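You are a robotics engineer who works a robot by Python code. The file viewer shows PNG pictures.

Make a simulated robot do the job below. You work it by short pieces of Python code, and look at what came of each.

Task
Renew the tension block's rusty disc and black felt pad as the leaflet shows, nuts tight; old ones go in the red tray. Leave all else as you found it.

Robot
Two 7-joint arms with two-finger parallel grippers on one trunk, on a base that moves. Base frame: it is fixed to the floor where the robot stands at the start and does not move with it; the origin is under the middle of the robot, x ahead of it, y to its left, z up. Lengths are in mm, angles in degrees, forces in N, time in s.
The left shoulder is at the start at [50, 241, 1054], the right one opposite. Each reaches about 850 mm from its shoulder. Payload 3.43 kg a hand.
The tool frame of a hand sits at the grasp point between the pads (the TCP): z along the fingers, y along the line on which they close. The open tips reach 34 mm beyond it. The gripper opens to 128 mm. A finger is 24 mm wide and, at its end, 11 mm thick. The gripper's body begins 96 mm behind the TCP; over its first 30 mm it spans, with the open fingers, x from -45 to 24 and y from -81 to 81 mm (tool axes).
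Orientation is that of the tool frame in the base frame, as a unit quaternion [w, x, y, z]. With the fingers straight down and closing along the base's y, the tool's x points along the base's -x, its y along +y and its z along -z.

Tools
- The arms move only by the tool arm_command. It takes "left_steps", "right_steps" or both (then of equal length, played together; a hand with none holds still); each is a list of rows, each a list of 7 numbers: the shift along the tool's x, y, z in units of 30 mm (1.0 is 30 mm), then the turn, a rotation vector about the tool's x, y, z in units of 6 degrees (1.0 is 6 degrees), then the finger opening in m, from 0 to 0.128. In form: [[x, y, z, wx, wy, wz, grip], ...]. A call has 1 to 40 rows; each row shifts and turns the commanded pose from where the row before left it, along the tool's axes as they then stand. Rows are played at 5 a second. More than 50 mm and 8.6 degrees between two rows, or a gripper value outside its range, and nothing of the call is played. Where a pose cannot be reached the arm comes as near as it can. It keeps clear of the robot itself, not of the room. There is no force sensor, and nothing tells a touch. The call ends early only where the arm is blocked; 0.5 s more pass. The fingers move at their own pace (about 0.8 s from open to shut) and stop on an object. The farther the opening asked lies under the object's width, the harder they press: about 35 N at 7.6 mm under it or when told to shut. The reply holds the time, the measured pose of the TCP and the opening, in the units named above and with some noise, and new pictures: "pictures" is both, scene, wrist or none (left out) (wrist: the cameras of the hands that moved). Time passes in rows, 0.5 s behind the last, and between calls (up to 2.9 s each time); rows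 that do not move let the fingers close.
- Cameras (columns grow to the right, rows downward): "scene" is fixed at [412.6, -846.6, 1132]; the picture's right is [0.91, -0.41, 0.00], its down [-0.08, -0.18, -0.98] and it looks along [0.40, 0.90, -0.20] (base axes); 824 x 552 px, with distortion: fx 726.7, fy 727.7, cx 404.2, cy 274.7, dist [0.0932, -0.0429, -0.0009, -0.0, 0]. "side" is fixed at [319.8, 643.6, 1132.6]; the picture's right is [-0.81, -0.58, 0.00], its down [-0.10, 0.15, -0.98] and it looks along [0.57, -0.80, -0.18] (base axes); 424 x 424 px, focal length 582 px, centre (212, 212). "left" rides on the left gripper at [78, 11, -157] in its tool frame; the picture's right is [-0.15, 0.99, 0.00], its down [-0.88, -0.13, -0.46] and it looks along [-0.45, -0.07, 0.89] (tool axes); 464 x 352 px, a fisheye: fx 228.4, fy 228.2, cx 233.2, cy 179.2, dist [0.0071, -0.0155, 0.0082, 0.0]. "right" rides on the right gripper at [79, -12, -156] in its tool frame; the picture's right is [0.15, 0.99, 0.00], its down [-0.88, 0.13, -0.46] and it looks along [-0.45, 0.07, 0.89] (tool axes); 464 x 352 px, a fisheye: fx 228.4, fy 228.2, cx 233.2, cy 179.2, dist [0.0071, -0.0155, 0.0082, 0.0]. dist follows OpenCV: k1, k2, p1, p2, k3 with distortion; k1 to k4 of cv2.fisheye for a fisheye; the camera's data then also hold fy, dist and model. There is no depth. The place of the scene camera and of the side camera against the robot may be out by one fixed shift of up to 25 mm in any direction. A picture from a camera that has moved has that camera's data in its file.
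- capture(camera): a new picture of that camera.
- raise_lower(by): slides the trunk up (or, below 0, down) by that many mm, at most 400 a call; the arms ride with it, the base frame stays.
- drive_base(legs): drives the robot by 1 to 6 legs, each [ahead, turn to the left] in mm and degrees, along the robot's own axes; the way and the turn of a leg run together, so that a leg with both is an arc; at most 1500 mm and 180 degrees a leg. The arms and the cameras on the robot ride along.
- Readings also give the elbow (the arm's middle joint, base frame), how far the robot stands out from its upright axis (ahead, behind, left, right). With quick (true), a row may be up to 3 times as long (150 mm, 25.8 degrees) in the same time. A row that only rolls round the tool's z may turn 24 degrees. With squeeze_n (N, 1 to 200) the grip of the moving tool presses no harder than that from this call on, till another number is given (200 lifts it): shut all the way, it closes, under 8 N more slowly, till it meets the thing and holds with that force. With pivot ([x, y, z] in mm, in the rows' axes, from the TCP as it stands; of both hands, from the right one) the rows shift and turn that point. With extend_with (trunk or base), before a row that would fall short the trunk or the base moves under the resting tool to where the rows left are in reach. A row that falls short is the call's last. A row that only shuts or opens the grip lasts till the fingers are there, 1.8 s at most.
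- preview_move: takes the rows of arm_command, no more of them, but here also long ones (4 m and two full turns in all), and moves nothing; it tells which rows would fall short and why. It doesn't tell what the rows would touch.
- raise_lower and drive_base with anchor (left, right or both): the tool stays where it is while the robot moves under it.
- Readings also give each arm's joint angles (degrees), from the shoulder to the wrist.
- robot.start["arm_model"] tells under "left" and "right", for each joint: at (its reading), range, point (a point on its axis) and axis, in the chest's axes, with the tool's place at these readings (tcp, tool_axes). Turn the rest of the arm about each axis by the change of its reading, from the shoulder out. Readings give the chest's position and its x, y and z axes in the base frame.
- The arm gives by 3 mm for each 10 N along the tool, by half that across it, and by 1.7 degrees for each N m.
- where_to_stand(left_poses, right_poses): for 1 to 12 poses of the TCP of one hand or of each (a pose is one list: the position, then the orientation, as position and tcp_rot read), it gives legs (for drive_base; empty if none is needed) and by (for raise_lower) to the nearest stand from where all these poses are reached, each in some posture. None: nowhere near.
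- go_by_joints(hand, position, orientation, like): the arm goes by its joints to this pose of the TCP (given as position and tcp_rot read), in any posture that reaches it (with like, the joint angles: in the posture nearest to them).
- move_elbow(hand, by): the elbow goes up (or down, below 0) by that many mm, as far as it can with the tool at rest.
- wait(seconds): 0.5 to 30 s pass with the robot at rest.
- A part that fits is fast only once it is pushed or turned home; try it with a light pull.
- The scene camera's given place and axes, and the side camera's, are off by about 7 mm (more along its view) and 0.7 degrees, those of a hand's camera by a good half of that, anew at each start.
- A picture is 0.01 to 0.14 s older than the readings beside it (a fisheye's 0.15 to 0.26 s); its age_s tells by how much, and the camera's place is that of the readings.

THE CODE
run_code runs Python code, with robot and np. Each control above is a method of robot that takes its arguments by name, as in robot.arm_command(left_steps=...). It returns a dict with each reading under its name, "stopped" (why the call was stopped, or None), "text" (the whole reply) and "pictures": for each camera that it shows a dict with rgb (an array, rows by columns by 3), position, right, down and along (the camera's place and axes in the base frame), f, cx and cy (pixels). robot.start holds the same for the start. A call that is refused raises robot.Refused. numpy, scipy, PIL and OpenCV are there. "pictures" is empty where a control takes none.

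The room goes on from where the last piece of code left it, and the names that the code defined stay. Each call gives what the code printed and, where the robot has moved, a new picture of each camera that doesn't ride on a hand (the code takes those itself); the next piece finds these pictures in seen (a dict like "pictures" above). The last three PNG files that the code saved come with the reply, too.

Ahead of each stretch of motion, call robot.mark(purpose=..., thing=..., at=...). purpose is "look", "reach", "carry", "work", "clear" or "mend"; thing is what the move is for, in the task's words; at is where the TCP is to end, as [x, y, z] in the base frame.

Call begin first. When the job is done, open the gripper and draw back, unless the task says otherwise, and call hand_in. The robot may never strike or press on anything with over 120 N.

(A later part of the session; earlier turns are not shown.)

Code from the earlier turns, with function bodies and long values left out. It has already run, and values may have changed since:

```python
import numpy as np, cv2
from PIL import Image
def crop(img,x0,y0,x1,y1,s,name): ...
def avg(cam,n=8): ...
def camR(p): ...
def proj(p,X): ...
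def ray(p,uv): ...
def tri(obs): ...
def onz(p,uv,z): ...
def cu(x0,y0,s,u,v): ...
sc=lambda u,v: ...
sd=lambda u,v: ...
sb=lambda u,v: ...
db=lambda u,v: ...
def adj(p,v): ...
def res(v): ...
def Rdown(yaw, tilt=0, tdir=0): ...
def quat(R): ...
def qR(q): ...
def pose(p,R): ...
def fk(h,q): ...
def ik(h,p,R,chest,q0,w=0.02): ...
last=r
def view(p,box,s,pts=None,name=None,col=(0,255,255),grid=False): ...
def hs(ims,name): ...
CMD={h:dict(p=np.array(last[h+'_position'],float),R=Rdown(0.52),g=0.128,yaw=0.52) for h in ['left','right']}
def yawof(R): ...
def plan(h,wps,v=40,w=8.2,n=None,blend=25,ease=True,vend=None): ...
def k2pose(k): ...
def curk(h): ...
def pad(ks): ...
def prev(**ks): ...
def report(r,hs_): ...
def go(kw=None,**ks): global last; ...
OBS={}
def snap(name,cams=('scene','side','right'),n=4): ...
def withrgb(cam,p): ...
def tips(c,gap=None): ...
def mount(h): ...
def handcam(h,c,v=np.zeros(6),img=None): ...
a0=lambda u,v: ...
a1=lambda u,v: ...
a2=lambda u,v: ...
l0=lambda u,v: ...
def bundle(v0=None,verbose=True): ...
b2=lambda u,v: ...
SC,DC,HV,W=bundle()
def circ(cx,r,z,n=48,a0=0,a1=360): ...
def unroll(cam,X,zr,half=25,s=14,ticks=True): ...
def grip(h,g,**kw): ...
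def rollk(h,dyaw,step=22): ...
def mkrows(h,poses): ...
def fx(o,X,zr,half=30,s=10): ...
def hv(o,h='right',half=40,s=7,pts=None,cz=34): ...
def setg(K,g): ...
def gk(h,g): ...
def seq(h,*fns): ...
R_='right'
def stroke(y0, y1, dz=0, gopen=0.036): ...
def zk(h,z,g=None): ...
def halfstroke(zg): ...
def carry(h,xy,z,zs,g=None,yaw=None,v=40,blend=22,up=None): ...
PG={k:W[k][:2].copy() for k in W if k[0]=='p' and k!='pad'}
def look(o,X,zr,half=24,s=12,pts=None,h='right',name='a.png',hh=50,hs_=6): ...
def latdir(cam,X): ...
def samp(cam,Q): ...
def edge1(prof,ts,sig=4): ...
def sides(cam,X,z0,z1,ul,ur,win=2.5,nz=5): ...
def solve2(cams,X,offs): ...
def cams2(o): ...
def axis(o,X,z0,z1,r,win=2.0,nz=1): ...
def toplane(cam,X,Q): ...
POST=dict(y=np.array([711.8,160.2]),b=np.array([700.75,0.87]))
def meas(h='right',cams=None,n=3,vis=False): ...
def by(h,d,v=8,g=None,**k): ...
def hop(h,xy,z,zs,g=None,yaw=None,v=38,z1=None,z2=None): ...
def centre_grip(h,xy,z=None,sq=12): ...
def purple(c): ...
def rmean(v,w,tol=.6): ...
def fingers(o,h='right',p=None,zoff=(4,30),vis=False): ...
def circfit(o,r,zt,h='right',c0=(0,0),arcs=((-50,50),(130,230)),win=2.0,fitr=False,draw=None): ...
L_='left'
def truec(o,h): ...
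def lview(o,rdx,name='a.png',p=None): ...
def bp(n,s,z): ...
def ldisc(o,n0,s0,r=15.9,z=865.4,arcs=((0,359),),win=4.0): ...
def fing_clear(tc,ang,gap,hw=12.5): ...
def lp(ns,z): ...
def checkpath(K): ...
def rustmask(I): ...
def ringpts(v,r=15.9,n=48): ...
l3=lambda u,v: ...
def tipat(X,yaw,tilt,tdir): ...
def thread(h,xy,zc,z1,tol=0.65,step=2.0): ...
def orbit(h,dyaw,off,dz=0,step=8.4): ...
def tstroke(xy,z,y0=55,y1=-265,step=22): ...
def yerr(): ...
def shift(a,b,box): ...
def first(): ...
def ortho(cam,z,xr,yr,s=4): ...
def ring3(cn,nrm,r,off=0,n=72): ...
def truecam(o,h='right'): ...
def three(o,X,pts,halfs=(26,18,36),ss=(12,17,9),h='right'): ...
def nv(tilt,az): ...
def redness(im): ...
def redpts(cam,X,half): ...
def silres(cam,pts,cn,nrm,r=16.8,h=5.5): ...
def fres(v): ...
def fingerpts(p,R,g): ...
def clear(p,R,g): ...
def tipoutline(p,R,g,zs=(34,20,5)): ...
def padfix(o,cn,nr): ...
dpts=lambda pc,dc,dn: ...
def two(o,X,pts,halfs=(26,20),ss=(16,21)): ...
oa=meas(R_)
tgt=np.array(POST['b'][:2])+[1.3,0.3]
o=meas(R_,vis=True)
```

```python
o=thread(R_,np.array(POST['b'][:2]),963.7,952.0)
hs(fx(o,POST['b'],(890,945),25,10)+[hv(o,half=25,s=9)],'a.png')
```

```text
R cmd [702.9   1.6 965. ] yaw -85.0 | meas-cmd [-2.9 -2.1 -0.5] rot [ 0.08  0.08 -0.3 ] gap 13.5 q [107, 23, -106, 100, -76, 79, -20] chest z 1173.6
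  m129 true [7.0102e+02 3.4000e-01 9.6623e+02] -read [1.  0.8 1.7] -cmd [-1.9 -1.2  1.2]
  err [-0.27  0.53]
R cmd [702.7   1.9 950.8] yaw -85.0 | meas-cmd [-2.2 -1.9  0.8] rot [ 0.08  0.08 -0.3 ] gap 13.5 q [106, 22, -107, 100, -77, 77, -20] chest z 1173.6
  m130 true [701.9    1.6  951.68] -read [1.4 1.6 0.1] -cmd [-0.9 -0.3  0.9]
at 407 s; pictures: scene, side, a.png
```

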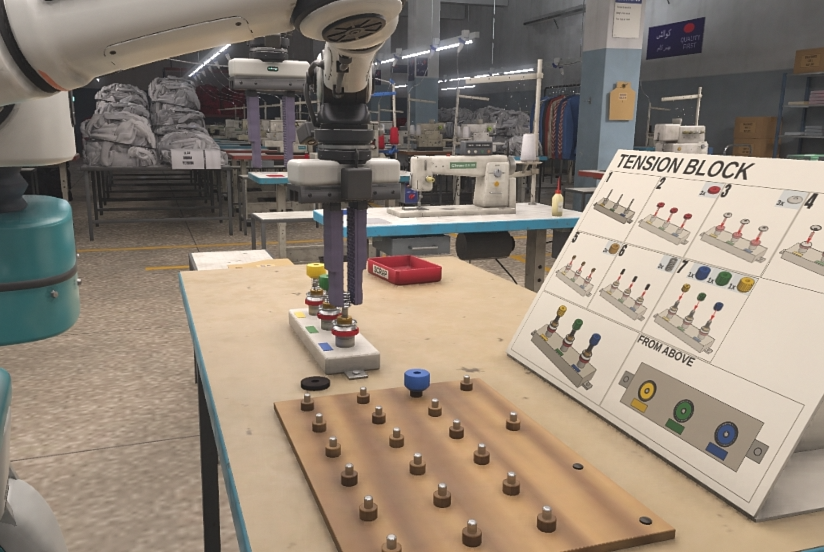

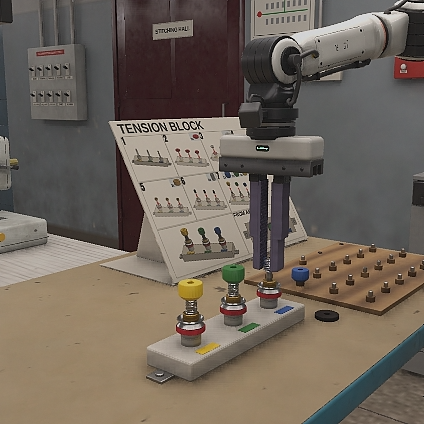

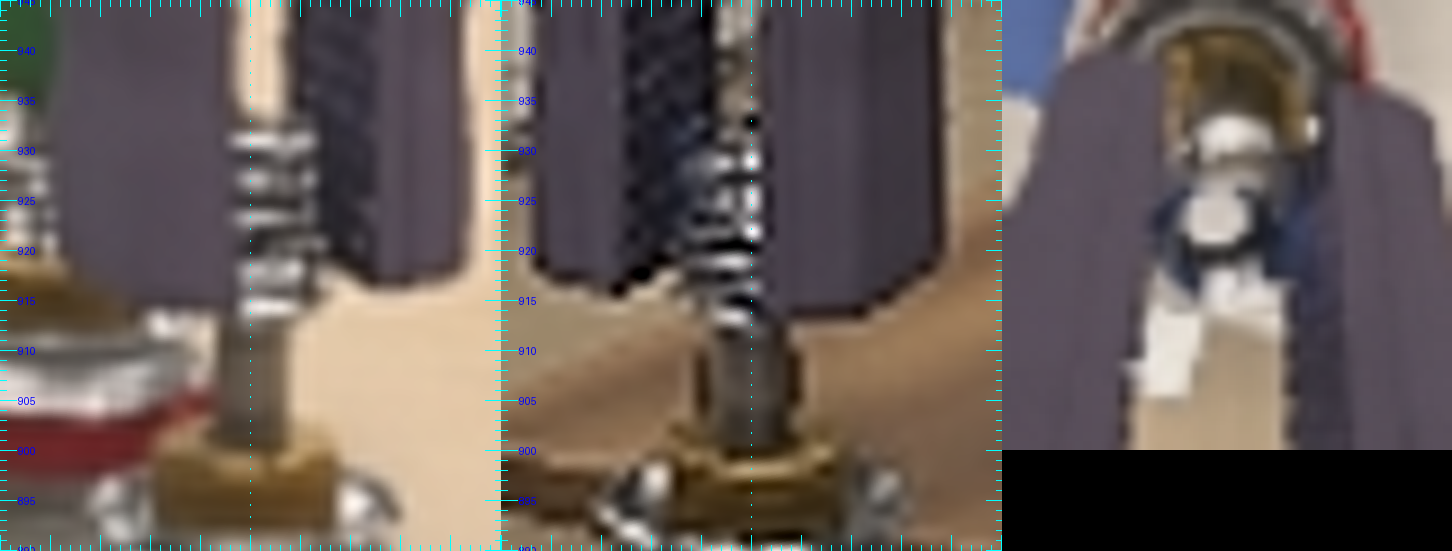

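```python
go(right=by(R_,[-1.1,-0.7,939.2-o['true'][2]],v=5))
robot.mark(purpose='clear',thing='spring',at=[*CMD[R_]['p'][:2],965])
go(dict(squeeze_n=200),right=gk(R_,0.028))
tgt=np.array(PG['p20'][:2])+[2.4,0.0]
robot.mark(purpose='reach',thing='blue nut',at=[*tgt,894])
go(right=hop(R_,tgt,894.0,978,g=0.040,z1=978,z2=945))
o=meas(R_)
hs(fx(o,PG['p20'],(840,900),30,8)+[hv(o,half=35,s=7)],'a.png')
hs(fx(o,POST['b'],(865,935),30,8),'b.png')
```

```text
R cmd [701.6   1.2 938.3] yaw -85.0 | meas-cmd [-1.5 -1.5 -1. ] rot [ 0.08  0.08 -0.3 ] gap 13.5 q [105, 22, -108, 100, -78, 76, -20] chest z 1175.8
R cmd [701.6   1.2 938.3] yaw -85.0 | meas-cmd [-1.5 -1.5 -1. ] rot [ 0.08  0.08 -0.3 ] gap 28.6 q [105, 22, -108, 100, -78, 76, -20] chest z 1175.7
R cmd [ 732.8 -151.3  894. ] yaw -85.0 | meas-cmd [-6.1 -2.2  0.9] rot [ 0.32  0.18 -0.22] gap 40.1 q [101, 45, -113, 103, -85, 74, -39] chest z 1173.3
  m131 true [ 728.99 -152.49  894.9 ] -read [ 2.3  1.  -0. ] -cmd [-3.8 -1.2  0.9]
at 411 s; pictures: scene, side, a.png, b.png
```

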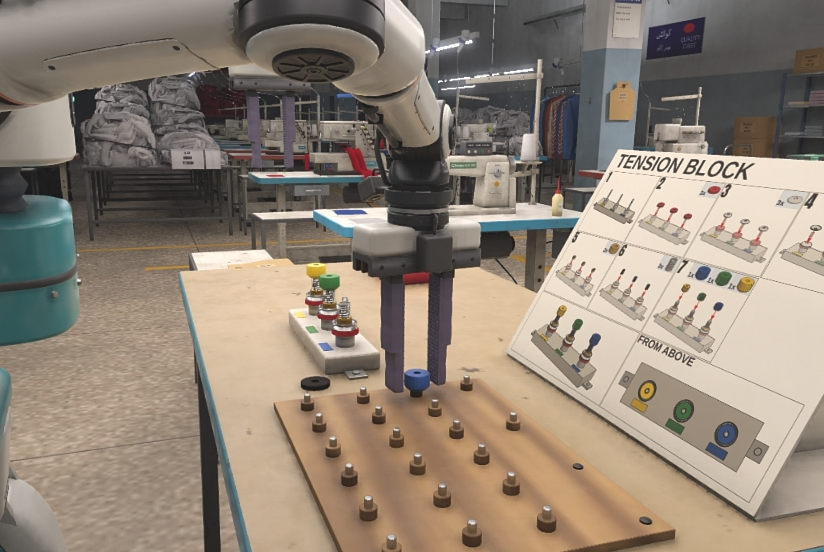

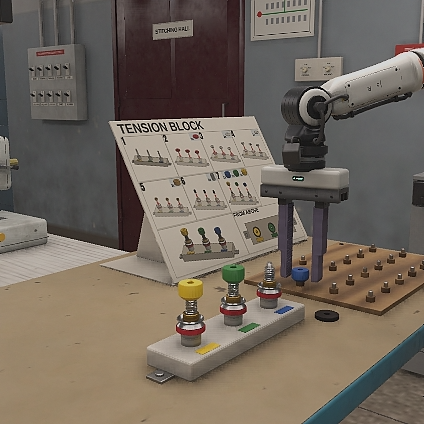

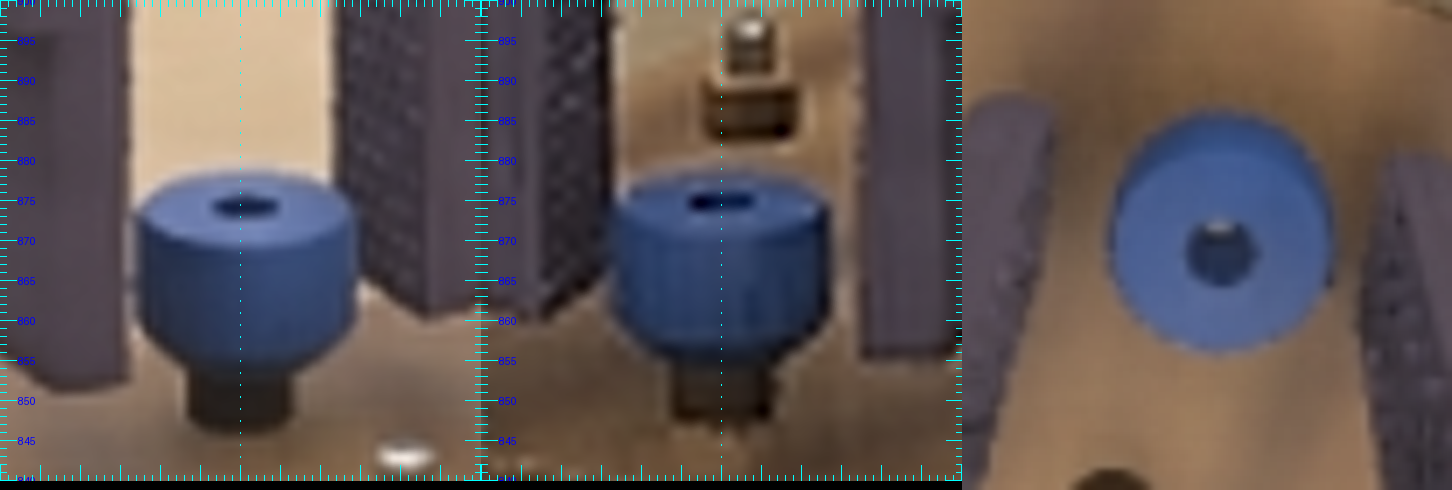

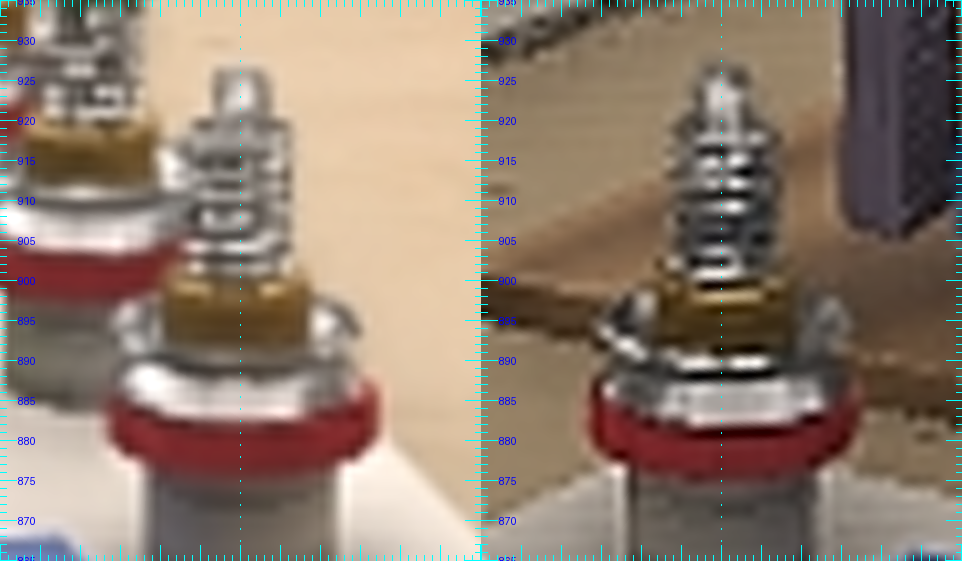

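```python
centre_grip(R_,[730.8,-152.2],None,200)
oa=meas(R_)
tgt=np.array(POST['b'][:2])+[0.6,0.6]
robot.mark(purpose='carry',thing='blue nut',at=[*tgt,962])
if 25<last['right_finger_gap']<29:
    go(right=seq(R_,lambda:by(R_,[0,0,12],v=7),lambda:hop(R_,tgt,968,988,v=36,yaw=45,z1=950,z2=988)))
o=meas(R_,vis=True)
hs(fx(o,POST['b'],(905,960),25,10)+[hv(oa,half=25,s=9),hv(o,half=25,s=9)],'a.png')
```

```text
R cmd [ 734.6 -151.   894. ] yaw -85.0 | meas-cmd [-3.8 -1.4 -0.1] rot [ 0.32  0.01 -0.06] gap 26.5 q [101, 44, -113, 102, -85, 74, -39] chest z 1173.3
  m132 true [ 731.22 -150.96  894.78] -read [0.4 1.4 0.9] -cmd [-3.4  0.   0.8]
R cmd [701.4   1.5 968. ] yaw 45.0 | meas-cmd [-3.  -1.2  0. ] rot [-0.06 -0.15 -0.33] gap 26.5 q [101, 24, -98, 100, -81, 85, -149] chest z 1175.8
  width err [ 0.43 -0.25] dz [-0.13  0.12] [76. 90.]
  m133 true [700.53   1.05 968.13] -read [2.1 0.7 0.1] -cmd [-0.8 -0.4  0.1]
at 417 s; pictures: scene, side, a.png
```

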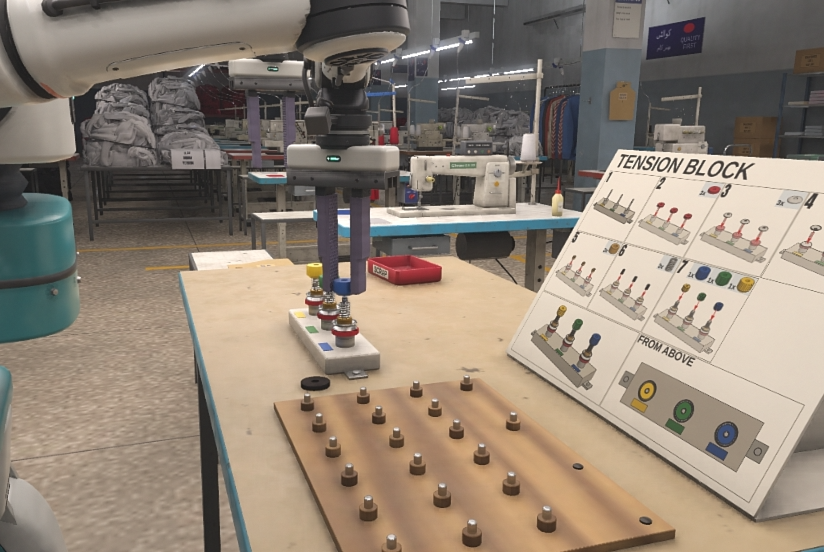

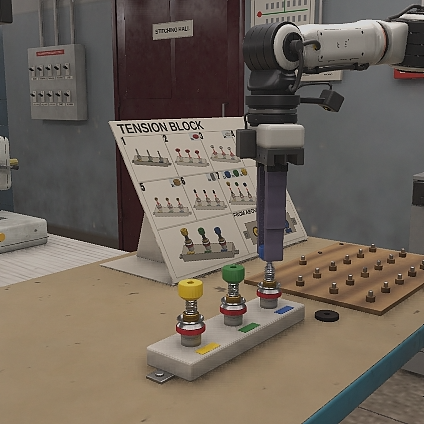

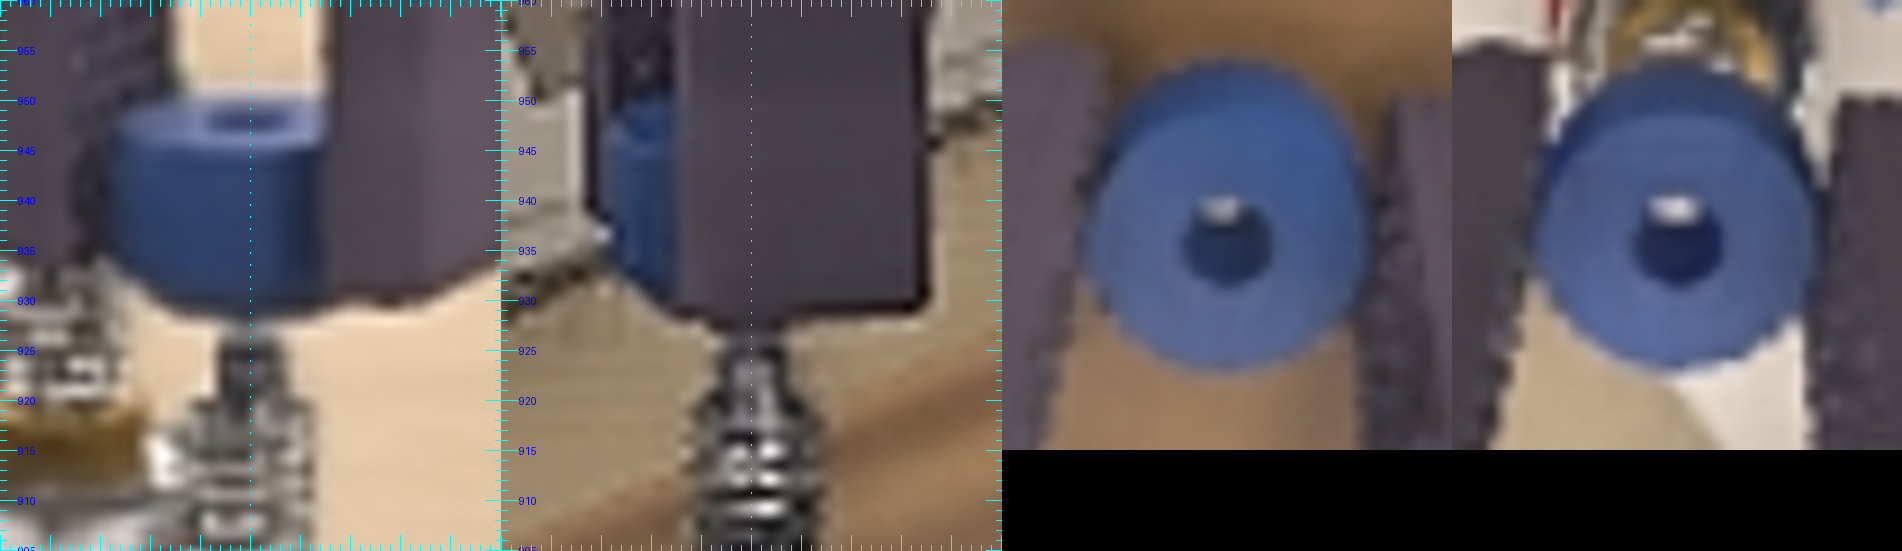

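```python
go(right=by(R_,[0.3,0.2,-7.3],v=2.5))
oa=meas(R_)
robot.mark(purpose='work',thing='blue nut',at=[*CMD[R_]['p'][:2],957])
go(right=rollk(R_,-320,20)); print(yerr())
o=meas(R_)
hs(fx(oa,POST['b'],(905,960),25,9)+fx(o,POST['b'],(905,960),25,9),'a.png')
hs([hv(oa,half=25,s=9),hv(o,half=25,s=9)],'b.png')
```

```text
R cmd [701.6   1.7 960.7] yaw 45.0 | meas-cmd [-2.1 -1.9  1. ] rot [-0.21 -0.09 -0.59] gap 26.5 q [100, 24, -98, 100, -81, 84, -149] chest z 1175.9
  m134 true [ 7.0020e+02 -1.0000e-02  9.6259e+02] -read [0.7 0.2 0.9] -cmd [-1.4 -1.7  1.9]
R cmd [701.6   1.7 960.7] yaw -275.0 | meas-cmd [-1.4 -2.1  0.1] rot [-0.4   0.1  -0.35] gap 26.5 q [122, 16, -125, 100, -61, 63, 164] chest z 1173.2
-0.3523654027641331
  m135 true [7.0064e+02 3.0000e-02 9.6141e+02] -read [0.3 0.4 0.6] -cmd [-1.  -1.6  0.7]
at 422 s; pictures: scene, side, a.png, b.png
```

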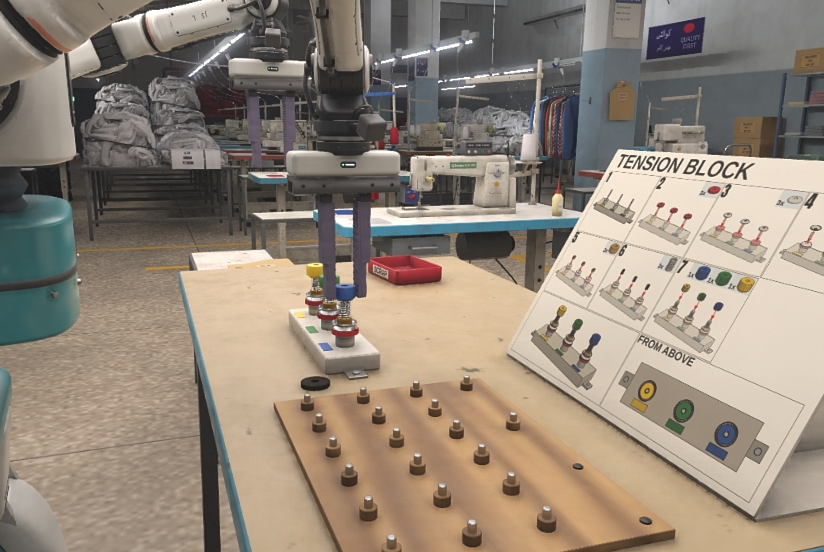

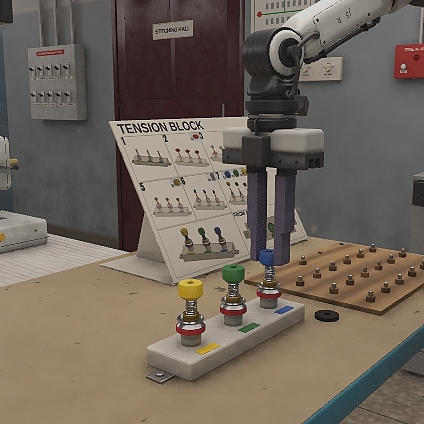

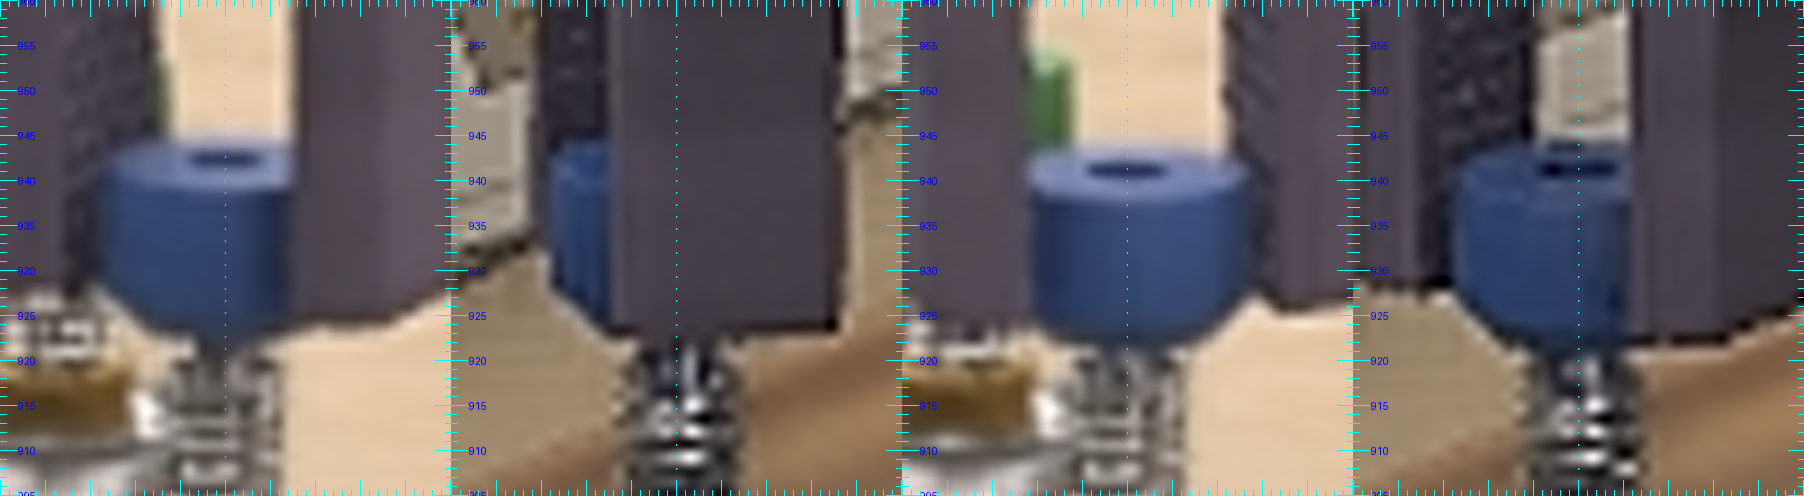

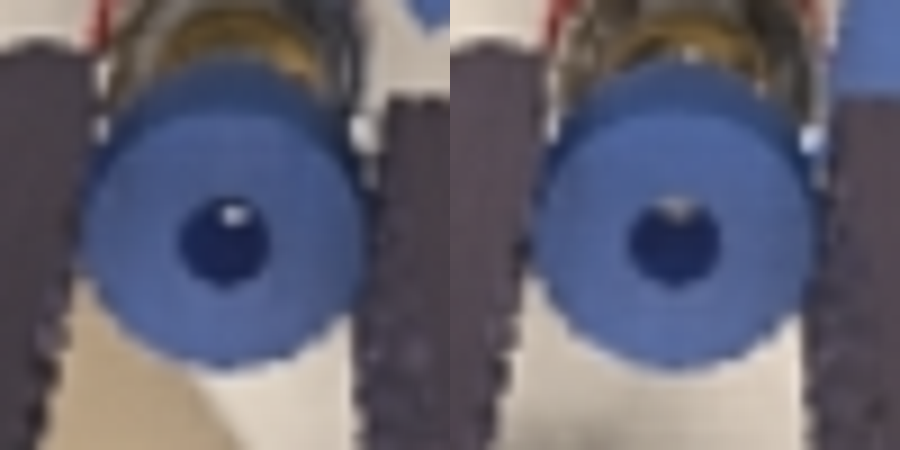

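```python
for z in (959.7,958.6,957.5):
    go(right=tstroke([701.7,2.3],z,45,-275,22)); print(yerr())
o=meas(R_)
hs(fx(o,POST['b'],(895,950),25,10)+[hv(o,half=25,s=9)],'a.png')
```

```text
R cmd [701.7   2.3 959.7] yaw -275.0 | meas-cmd [-2.3 -1.4 -1.2] rot [ 0.16 -0.01 -0.43] gap 26.6 q [120, 16, -124, 100, -62, 64, 165] chest z 1174.9
-0.4295030282983785
R cmd [701.7   2.3 958.6] yaw -275.0 | meas-cmd [-2.1 -1.9 -1.2] rot [ 0.08  0.08 -0.27] gap 26.5 q [120, 16, -123, 100, -63, 64, 165] chest z 1175.6
-0.2676602315176131
R cmd [701.7   2.3 957.5] yaw -275.0 | meas-cmd [-2.3 -3.1 -2.5] rot [-0.15  0.17 -0.35] gap 26.6 q [120, 16, -123, 100, -63, 64, 165] chest z 1175.4
-0.35236646086066714
  m136 true [700.7    1.08 957.33] -read [1.3 1.9 2.3] -cmd [-1.  -1.2 -0.2]
at 447 s; pictures: scene, side, a.png
```

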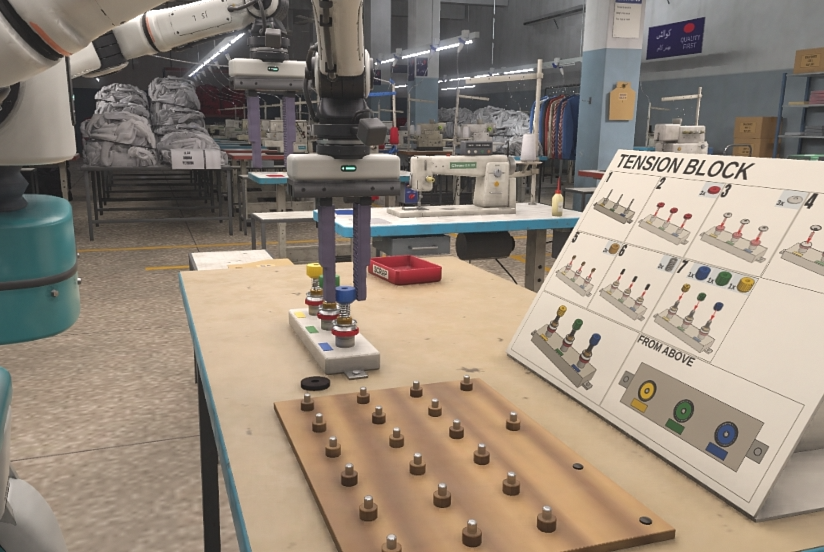

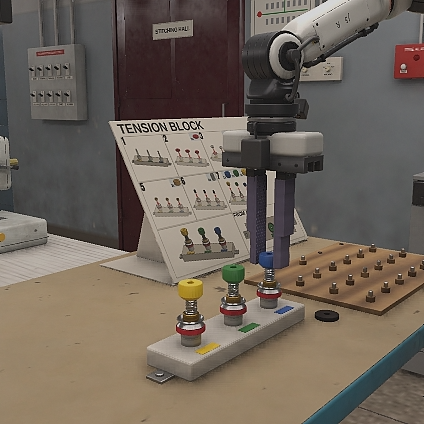

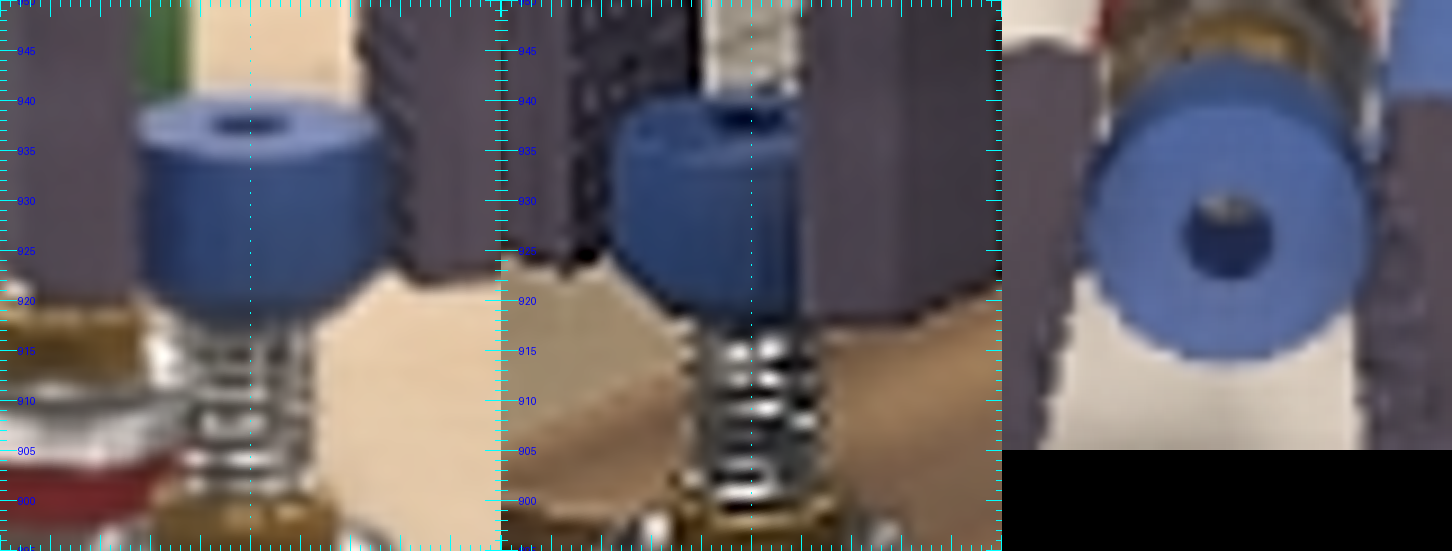

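```python
go(right=tstroke([701.7,2.3],957.0,45,-135,16)); print(yerr())
oa=meas(R_)
go(right=rollk(R_,-60,12)); print(yerr())
o=meas(R_)
hs(fx(OBS['m80'],POST['b'],(905,950),20,10)+fx(o,POST['b'],(905,950),20,10),'a.png')
hs([hv(oa,half=25,s=9),hv(o,half=25,s=9)],'b.png')
```

```text
R cmd [701.7   2.3 957. ] yaw -135.0 | meas-cmd [-1.6 -1.5 -0.4] rot [-0.11 -0.04  0.9 ] gap 26.9 q [108, 22, -108, 100, -75, 76, 28] chest z 1172.2
0.900725720111596
  m137 true [7.0044e+02 1.9000e-01 9.5767e+02] -read [ 0.3 -0.6  1.1] -cmd [-1.3 -2.1  0.7]
R cmd [701.7   2.3 957. ] yaw -195.0 | meas-cmd [-1.4 -1.1 -0.4] rot [-0.21  0.14  0.52] gap 26.9 q [112, 20, -113, 100, -71, 72, 88] chest z 1173.7
0.5225461214758049
  m138 true [7.0062e+02 8.9000e-01 9.5776e+02] -read [ 0.3 -0.3  1.2] -cmd [-1.1 -1.4  0.8]
at 457 s; pictures: scene, side, a.png, b.png
```

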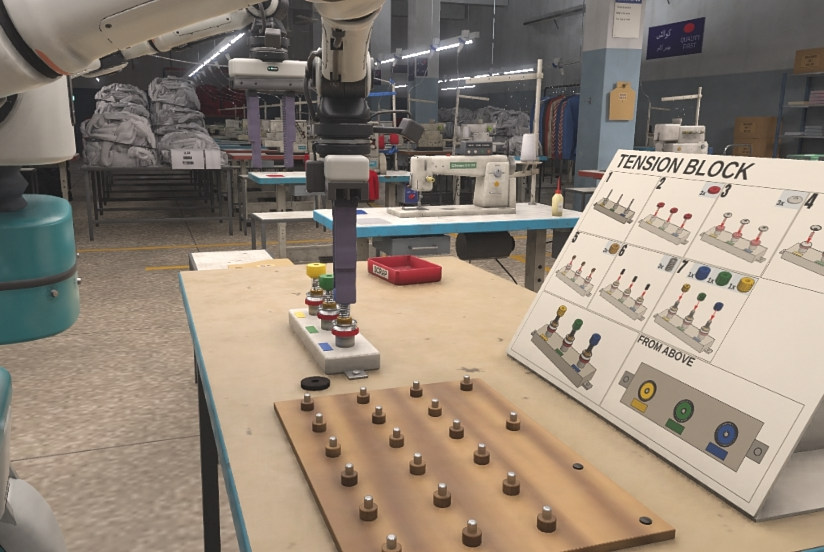

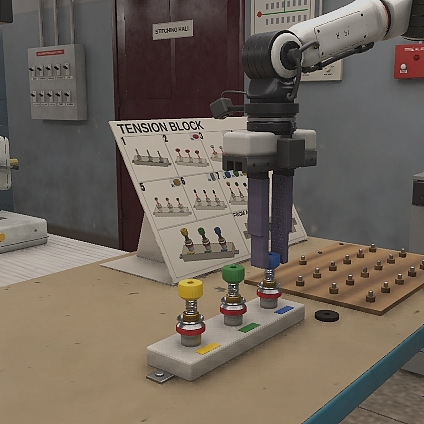

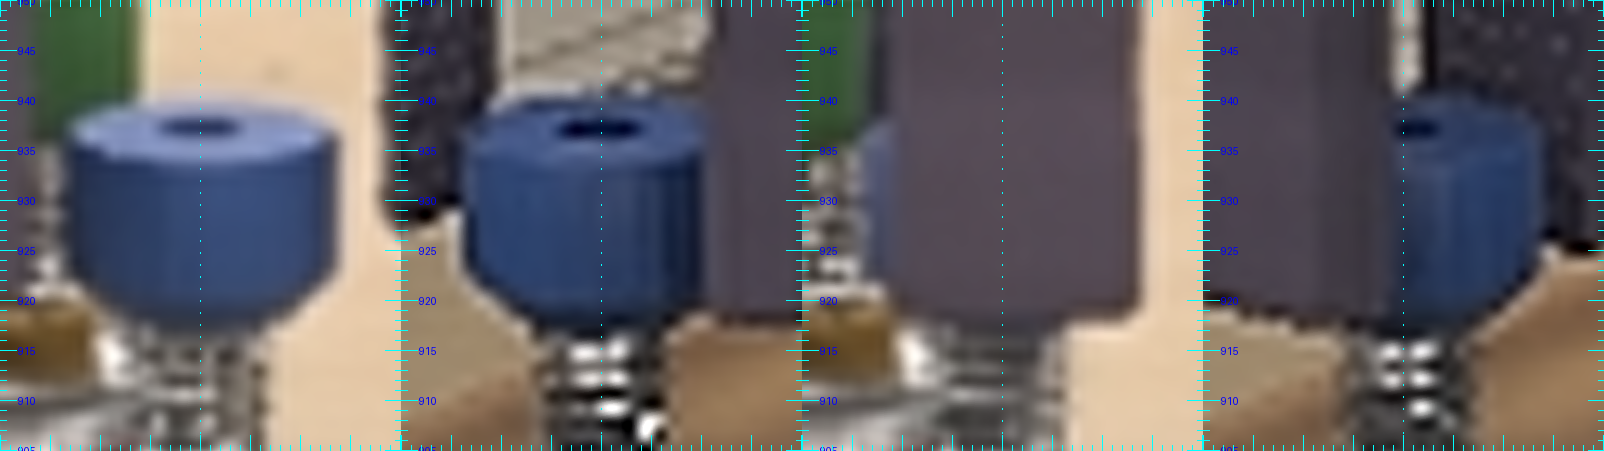

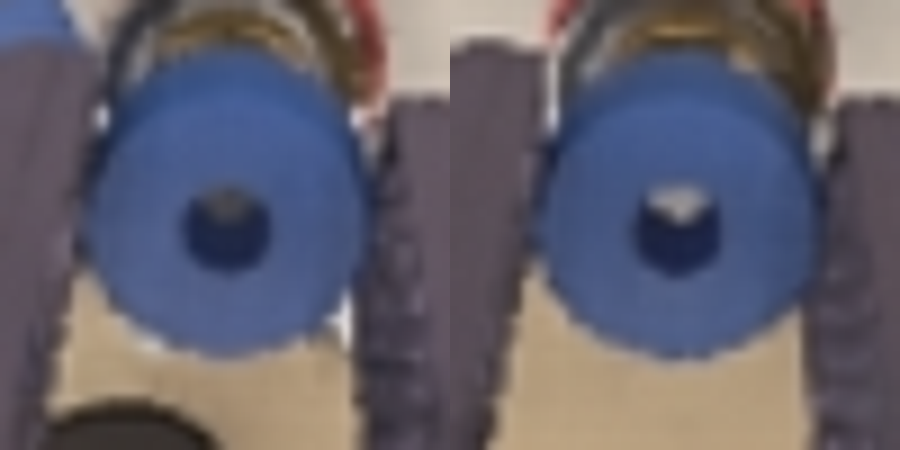

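```python
robot.mark(purpose='clear',thing='blue nut',at=[660,-400,1070])
go(dict(squeeze_n=200),right=gk(R_,0.044))
c0=CMD[R_]['p']
Kr=plan(R_,[dict(p=c0+[0,0,55],blend=20),dict(p=[660,-400,1070],yaw=-110)],v=42)
BP=np.array([643.0,-61.7]); tgt=BP-[1.0,0.5]
Kl=plan(L_,[dict(p=[660,60,1040],blend=60),dict(p=[*tgt,985],yaw=88,g=0.046,blend=35),dict(p=[*tgt,884])],v=40)
print(len(Kr),len(Kl))
n=min(len(Kr),len(Kl)); print('min hand distance',np.linalg.norm(Kr[:n,:3]-Kl[:n,:3],axis=1).min())
r_=prev(left=Kl,right=Kr)
```

```text
R cmd [701.7   2.3 957. ] yaw -195.0 | meas-cmd [-1.5 -0.1  0.7] rot [ 0.01  0.11 -0.06] gap 43.6 q [112, 20, -113, 100, -71, 72, 88] chest z 1173.7
14 18
min hand distance 364.29426806252616
{'left': 18, 'right': 18} every row is in reach
at 458 s; pictures: scene, side
```

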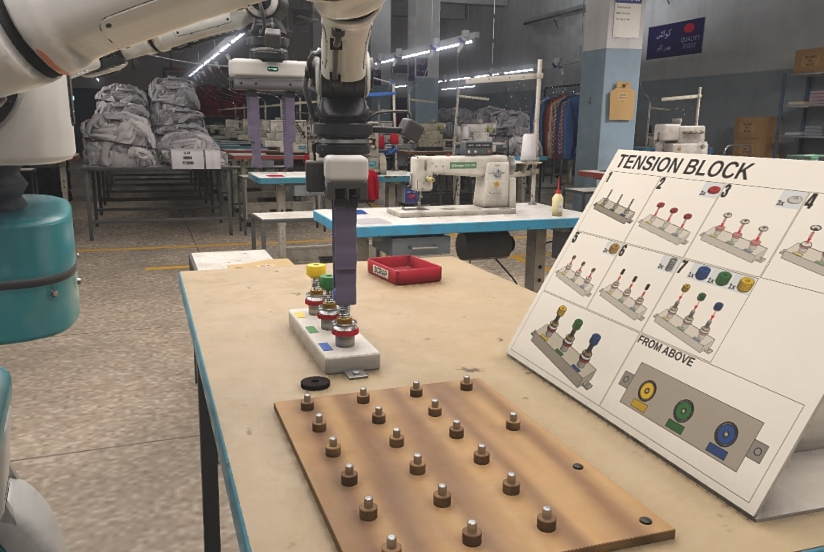

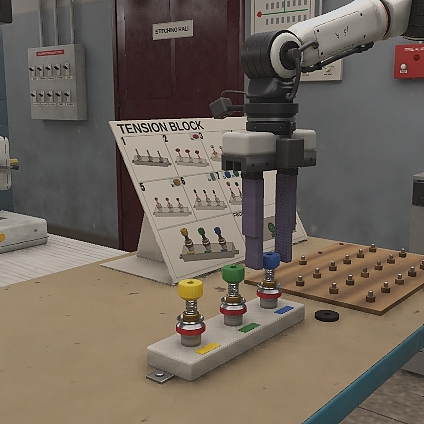

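```python
robot.mark(purpose='reach',thing='black felt pad',at=[*tgt,874])
go(left=Kl,right=Kr)
o=meas(L_,vis=True)
Rm=qR(o['read']['left_tcp_rot']); pc=np.array([643.0,-61.7,840.4])
ppts=np.vstack([ring3(pc,[0,0,1],16.8,0,40),ring3(pc,[0,0,1],16.8,5.5,40)])
hs(three(o,[643,-61,850],np.vstack([ppts,tipoutline(o['true'],Rm,last['left_finger_gap'])]),(40,28,50),(8,11,6),h=L_),'a.png')
```

```text
L cmd [642.  -62.2 884. ] yaw 88.0 | meas-cmd [0.1 2.  2.4] rot [-0.   -0.16  0.06] gap 45.0 q [98, -11, -108, 81, -79, 72, -3] chest z 1173.2
R cmd [ 660. -400. 1070.] yaw -110.0 | meas-cmd [-2.9 -2.5  0.6] rot [-0.07  0.09  0.05] gap 43.6 q [126, 80, -107, 99, -81, 108, -50] chest z 1173.2
  width err [0.37 0.62] dz [-0.18  0.16] [44. 50.]
  m139 true [642.76 -60.02 886.71] -read [0.7 0.2 0.3] -cmd [0.8 2.2 2.7]
at 462 s; pictures: scene, side, a.png
```

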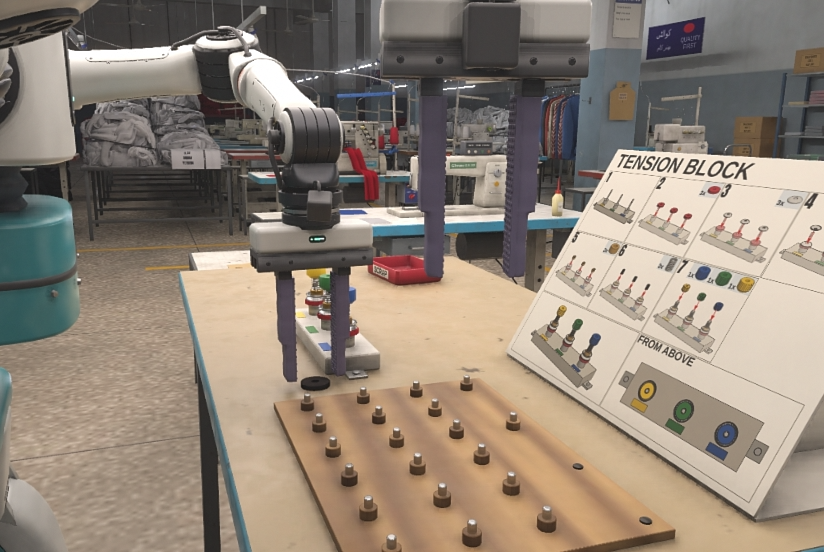

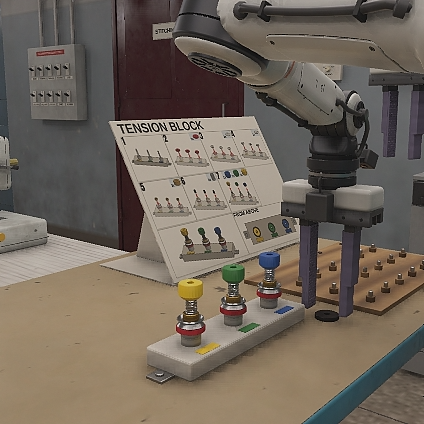

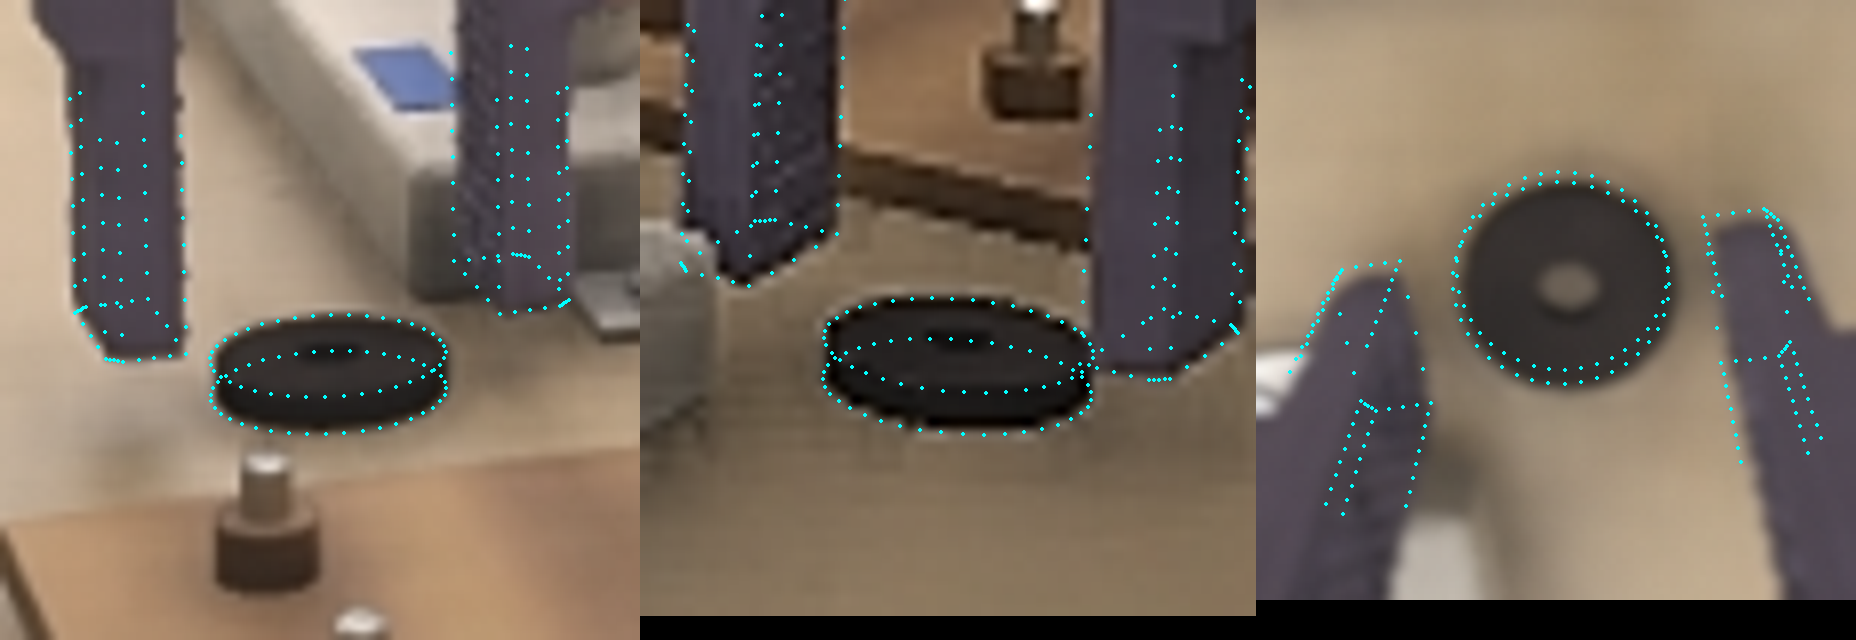

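```python
go(dict(squeeze_n=8),left=seq(L_,lambda:by(L_,[0.2,-1.5,875.7-o['true'][2]],v=5),lambda:gk(L_,0.0)))
robot.mark(purpose='carry',thing='black felt pad',at=[953,420,881])
print(list(OBS.keys()))
cand=[k for k,v in OBS.items() if 'left' in v and v['cmd']['left']['p'][0]>840]; print(cand)
ims=[]
for k in cand[-2:]:
    v=OBS[k]; cc=dict(v['cmd']['left']); cc['p']=np.array(v['read']['left_position'])+[.7,.3,.5]; ims.append(ortho(handcam(L_,cc,HV[L_],v['left']),846,(890,1050),(360,540),4))
ims.append(ortho(withrgb(SC,OBS['m131']['scene']),869,(890,1050),(360,540),4))
hs(ims,'a.png')
```

```text
L cmd [642.2 -63.7 873. ] yaw 88.0 | meas-cmd [0.4 1.9 1.7] rot [-0.   -0.16  0.22] gap 32.9 q [97, -12, -109, 80, -80, 72, -4] chest z 1173.2
['o0', 'o1', 'o2', 'y_n0', 'y_n1', 'y_n2', 'y_n3', 'y_n4', 'y_n5', 'y_n6', 'y_n7', 'y_n8', 'y_n9', 'y_n10', 'y_n11', 'm1', 'm2', 'm3', 'm4', 'm5', 'm6', 'm7', 'm8', 'm9', 'mis0', 'm10', 'm11', 'm12', 'm13', 'm14', 'm15', 'm16', 'm17', 'm18', 'm19', 'm20', 'm21', 'm22', 'm23', 'm24', 'm25', 'm26', 'm27', 'm28', 'm29', 'm30', 'm31', 'm32', 'm33', 'm34', 'm35', 'm36', 'm37', 'm38', 'm39', 'm40', 'm41', 'm42', 'm43', 'm44', 'm45', 'm46', 'm47', 'tray1', 'tray2', 'm48', 'm49', 'm50', 'm51', 'm52', 'm53', 'm54', 'm55', 'm56', 'm57', 'm58', 'm59', 'm60', 'm61', 'm62', 'm63', 'm64', 'm65', 'm66', 'm67', 'm68', 'm69', 'm70', 'm71', 'm72', 'm73', 'm74', 'm75', 'm76', 'm77', 'm78', 'y_done', 'm79', 'm80', 'm81', 'm82', 'm83', 'm84', 'm85', 'm86', 'm87', 'm88', 'm89', 'm90', 'm91', 'm92', 'cling', 'm93', 'm94', 'm95', 'm96', 'm97', 'm98', 'm99', 'm100', 'm101', 'm102', 'm103', 'm104', 'm105', 'm106', 'm107', 'm108', 'm109', 'm110', 'm111', 'm112', 'm113', 'm114', 'm115', 'm116', 'm117', 'm118', 'm119', 'm120', 'm121', 'm122', 'm123', 'm124', 'm125',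 'm126', 'm127', 'm128', 'm129', 'm130', 'm131', 'm132', 'm133', 'm134', 'm135', 'm136', 'm137', 'm138', 'm139']
['tray1', 'tray2']
at 465 s; pictures: scene, side, a.png
```

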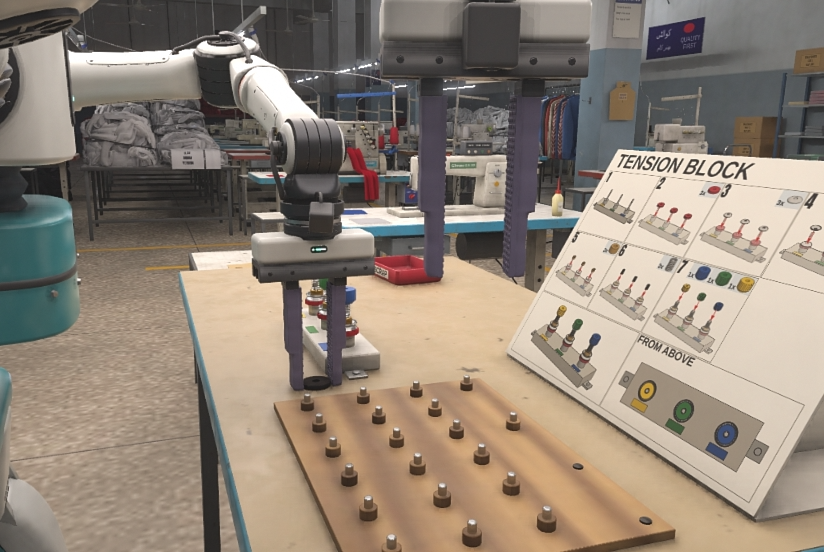

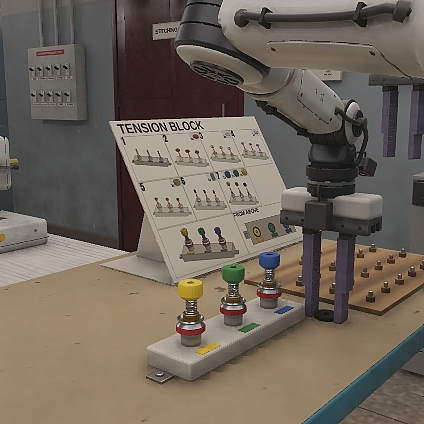

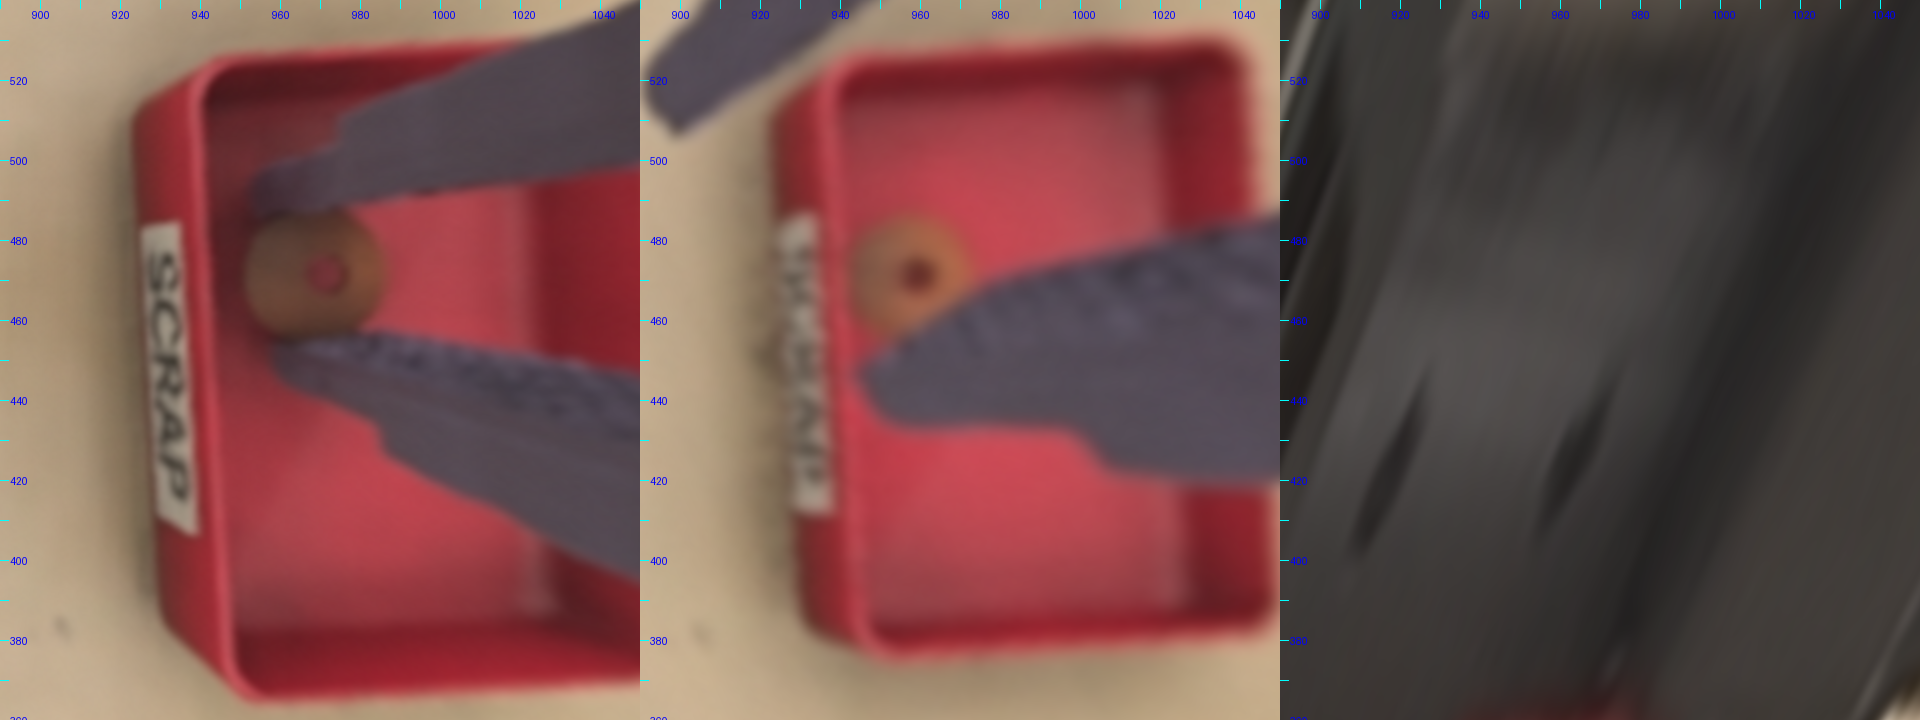

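```python
e=tipat([968,423,851.5],12,16,11)-[0.5,3.0,1.5]; print(e)
RT=Rdown(12,16,11); c0=CMD[L_]['p']
go(left=by(L_,[0,0,14],v=6))
if last['left_finger_gap']>31:
    Kl=plan(L_,[dict(p=[c0[0]-3,c0[1],1005],blend=35),dict(p=[700,150,1020],yaw=62,blend=60),dict(p=e+[-22,-5,100],yaw=12,tilt=16,tdir=11,blend=45),dict(p=e-RT@[0,0,32])],v=40)
    r_=prev(left=np.vstack([Kl,np.r_[e,Kl[-1][3:]][None]]))
    if 'every row' in r_['text']:
        go(left=Kl)
        v=snap('tray3',('scene','left'),3)
        cc=dict(v['cmd']['left']); cc['p']=np.array(v['read']['left_position'])+[.7,.3,.5]
        hs([ortho(handcam(L_,cc,HV[L_],v['left']),846,(890,1050),(360,540),4),Image.fromarray(v['left']['rgb']).resize((928,704))],'a.png')
```

```text
[958.02994076 418.15920696 883.64415936]
L cmd [642.2 -63.7 887. ] yaw 88.0 | meas-cmd [1.3 2.1 2.1] rot [-0.   -0.16  0.22] gap 32.9 q [98, -11, -107, 80, -79, 73, -4] chest z 1173.2
{'left': 22} every row is in reach
L cmd [949.4 416.5 914.4] yaw 12.0 | meas-cmd [0.8 4.6 0.1] rot [-0.03  0.07  0.05] gap 32.9 q [91, 31, -100, 43, -89, 69, -155] chest z 1172.5
at 470 s; pictures: scene, side, a.png
```

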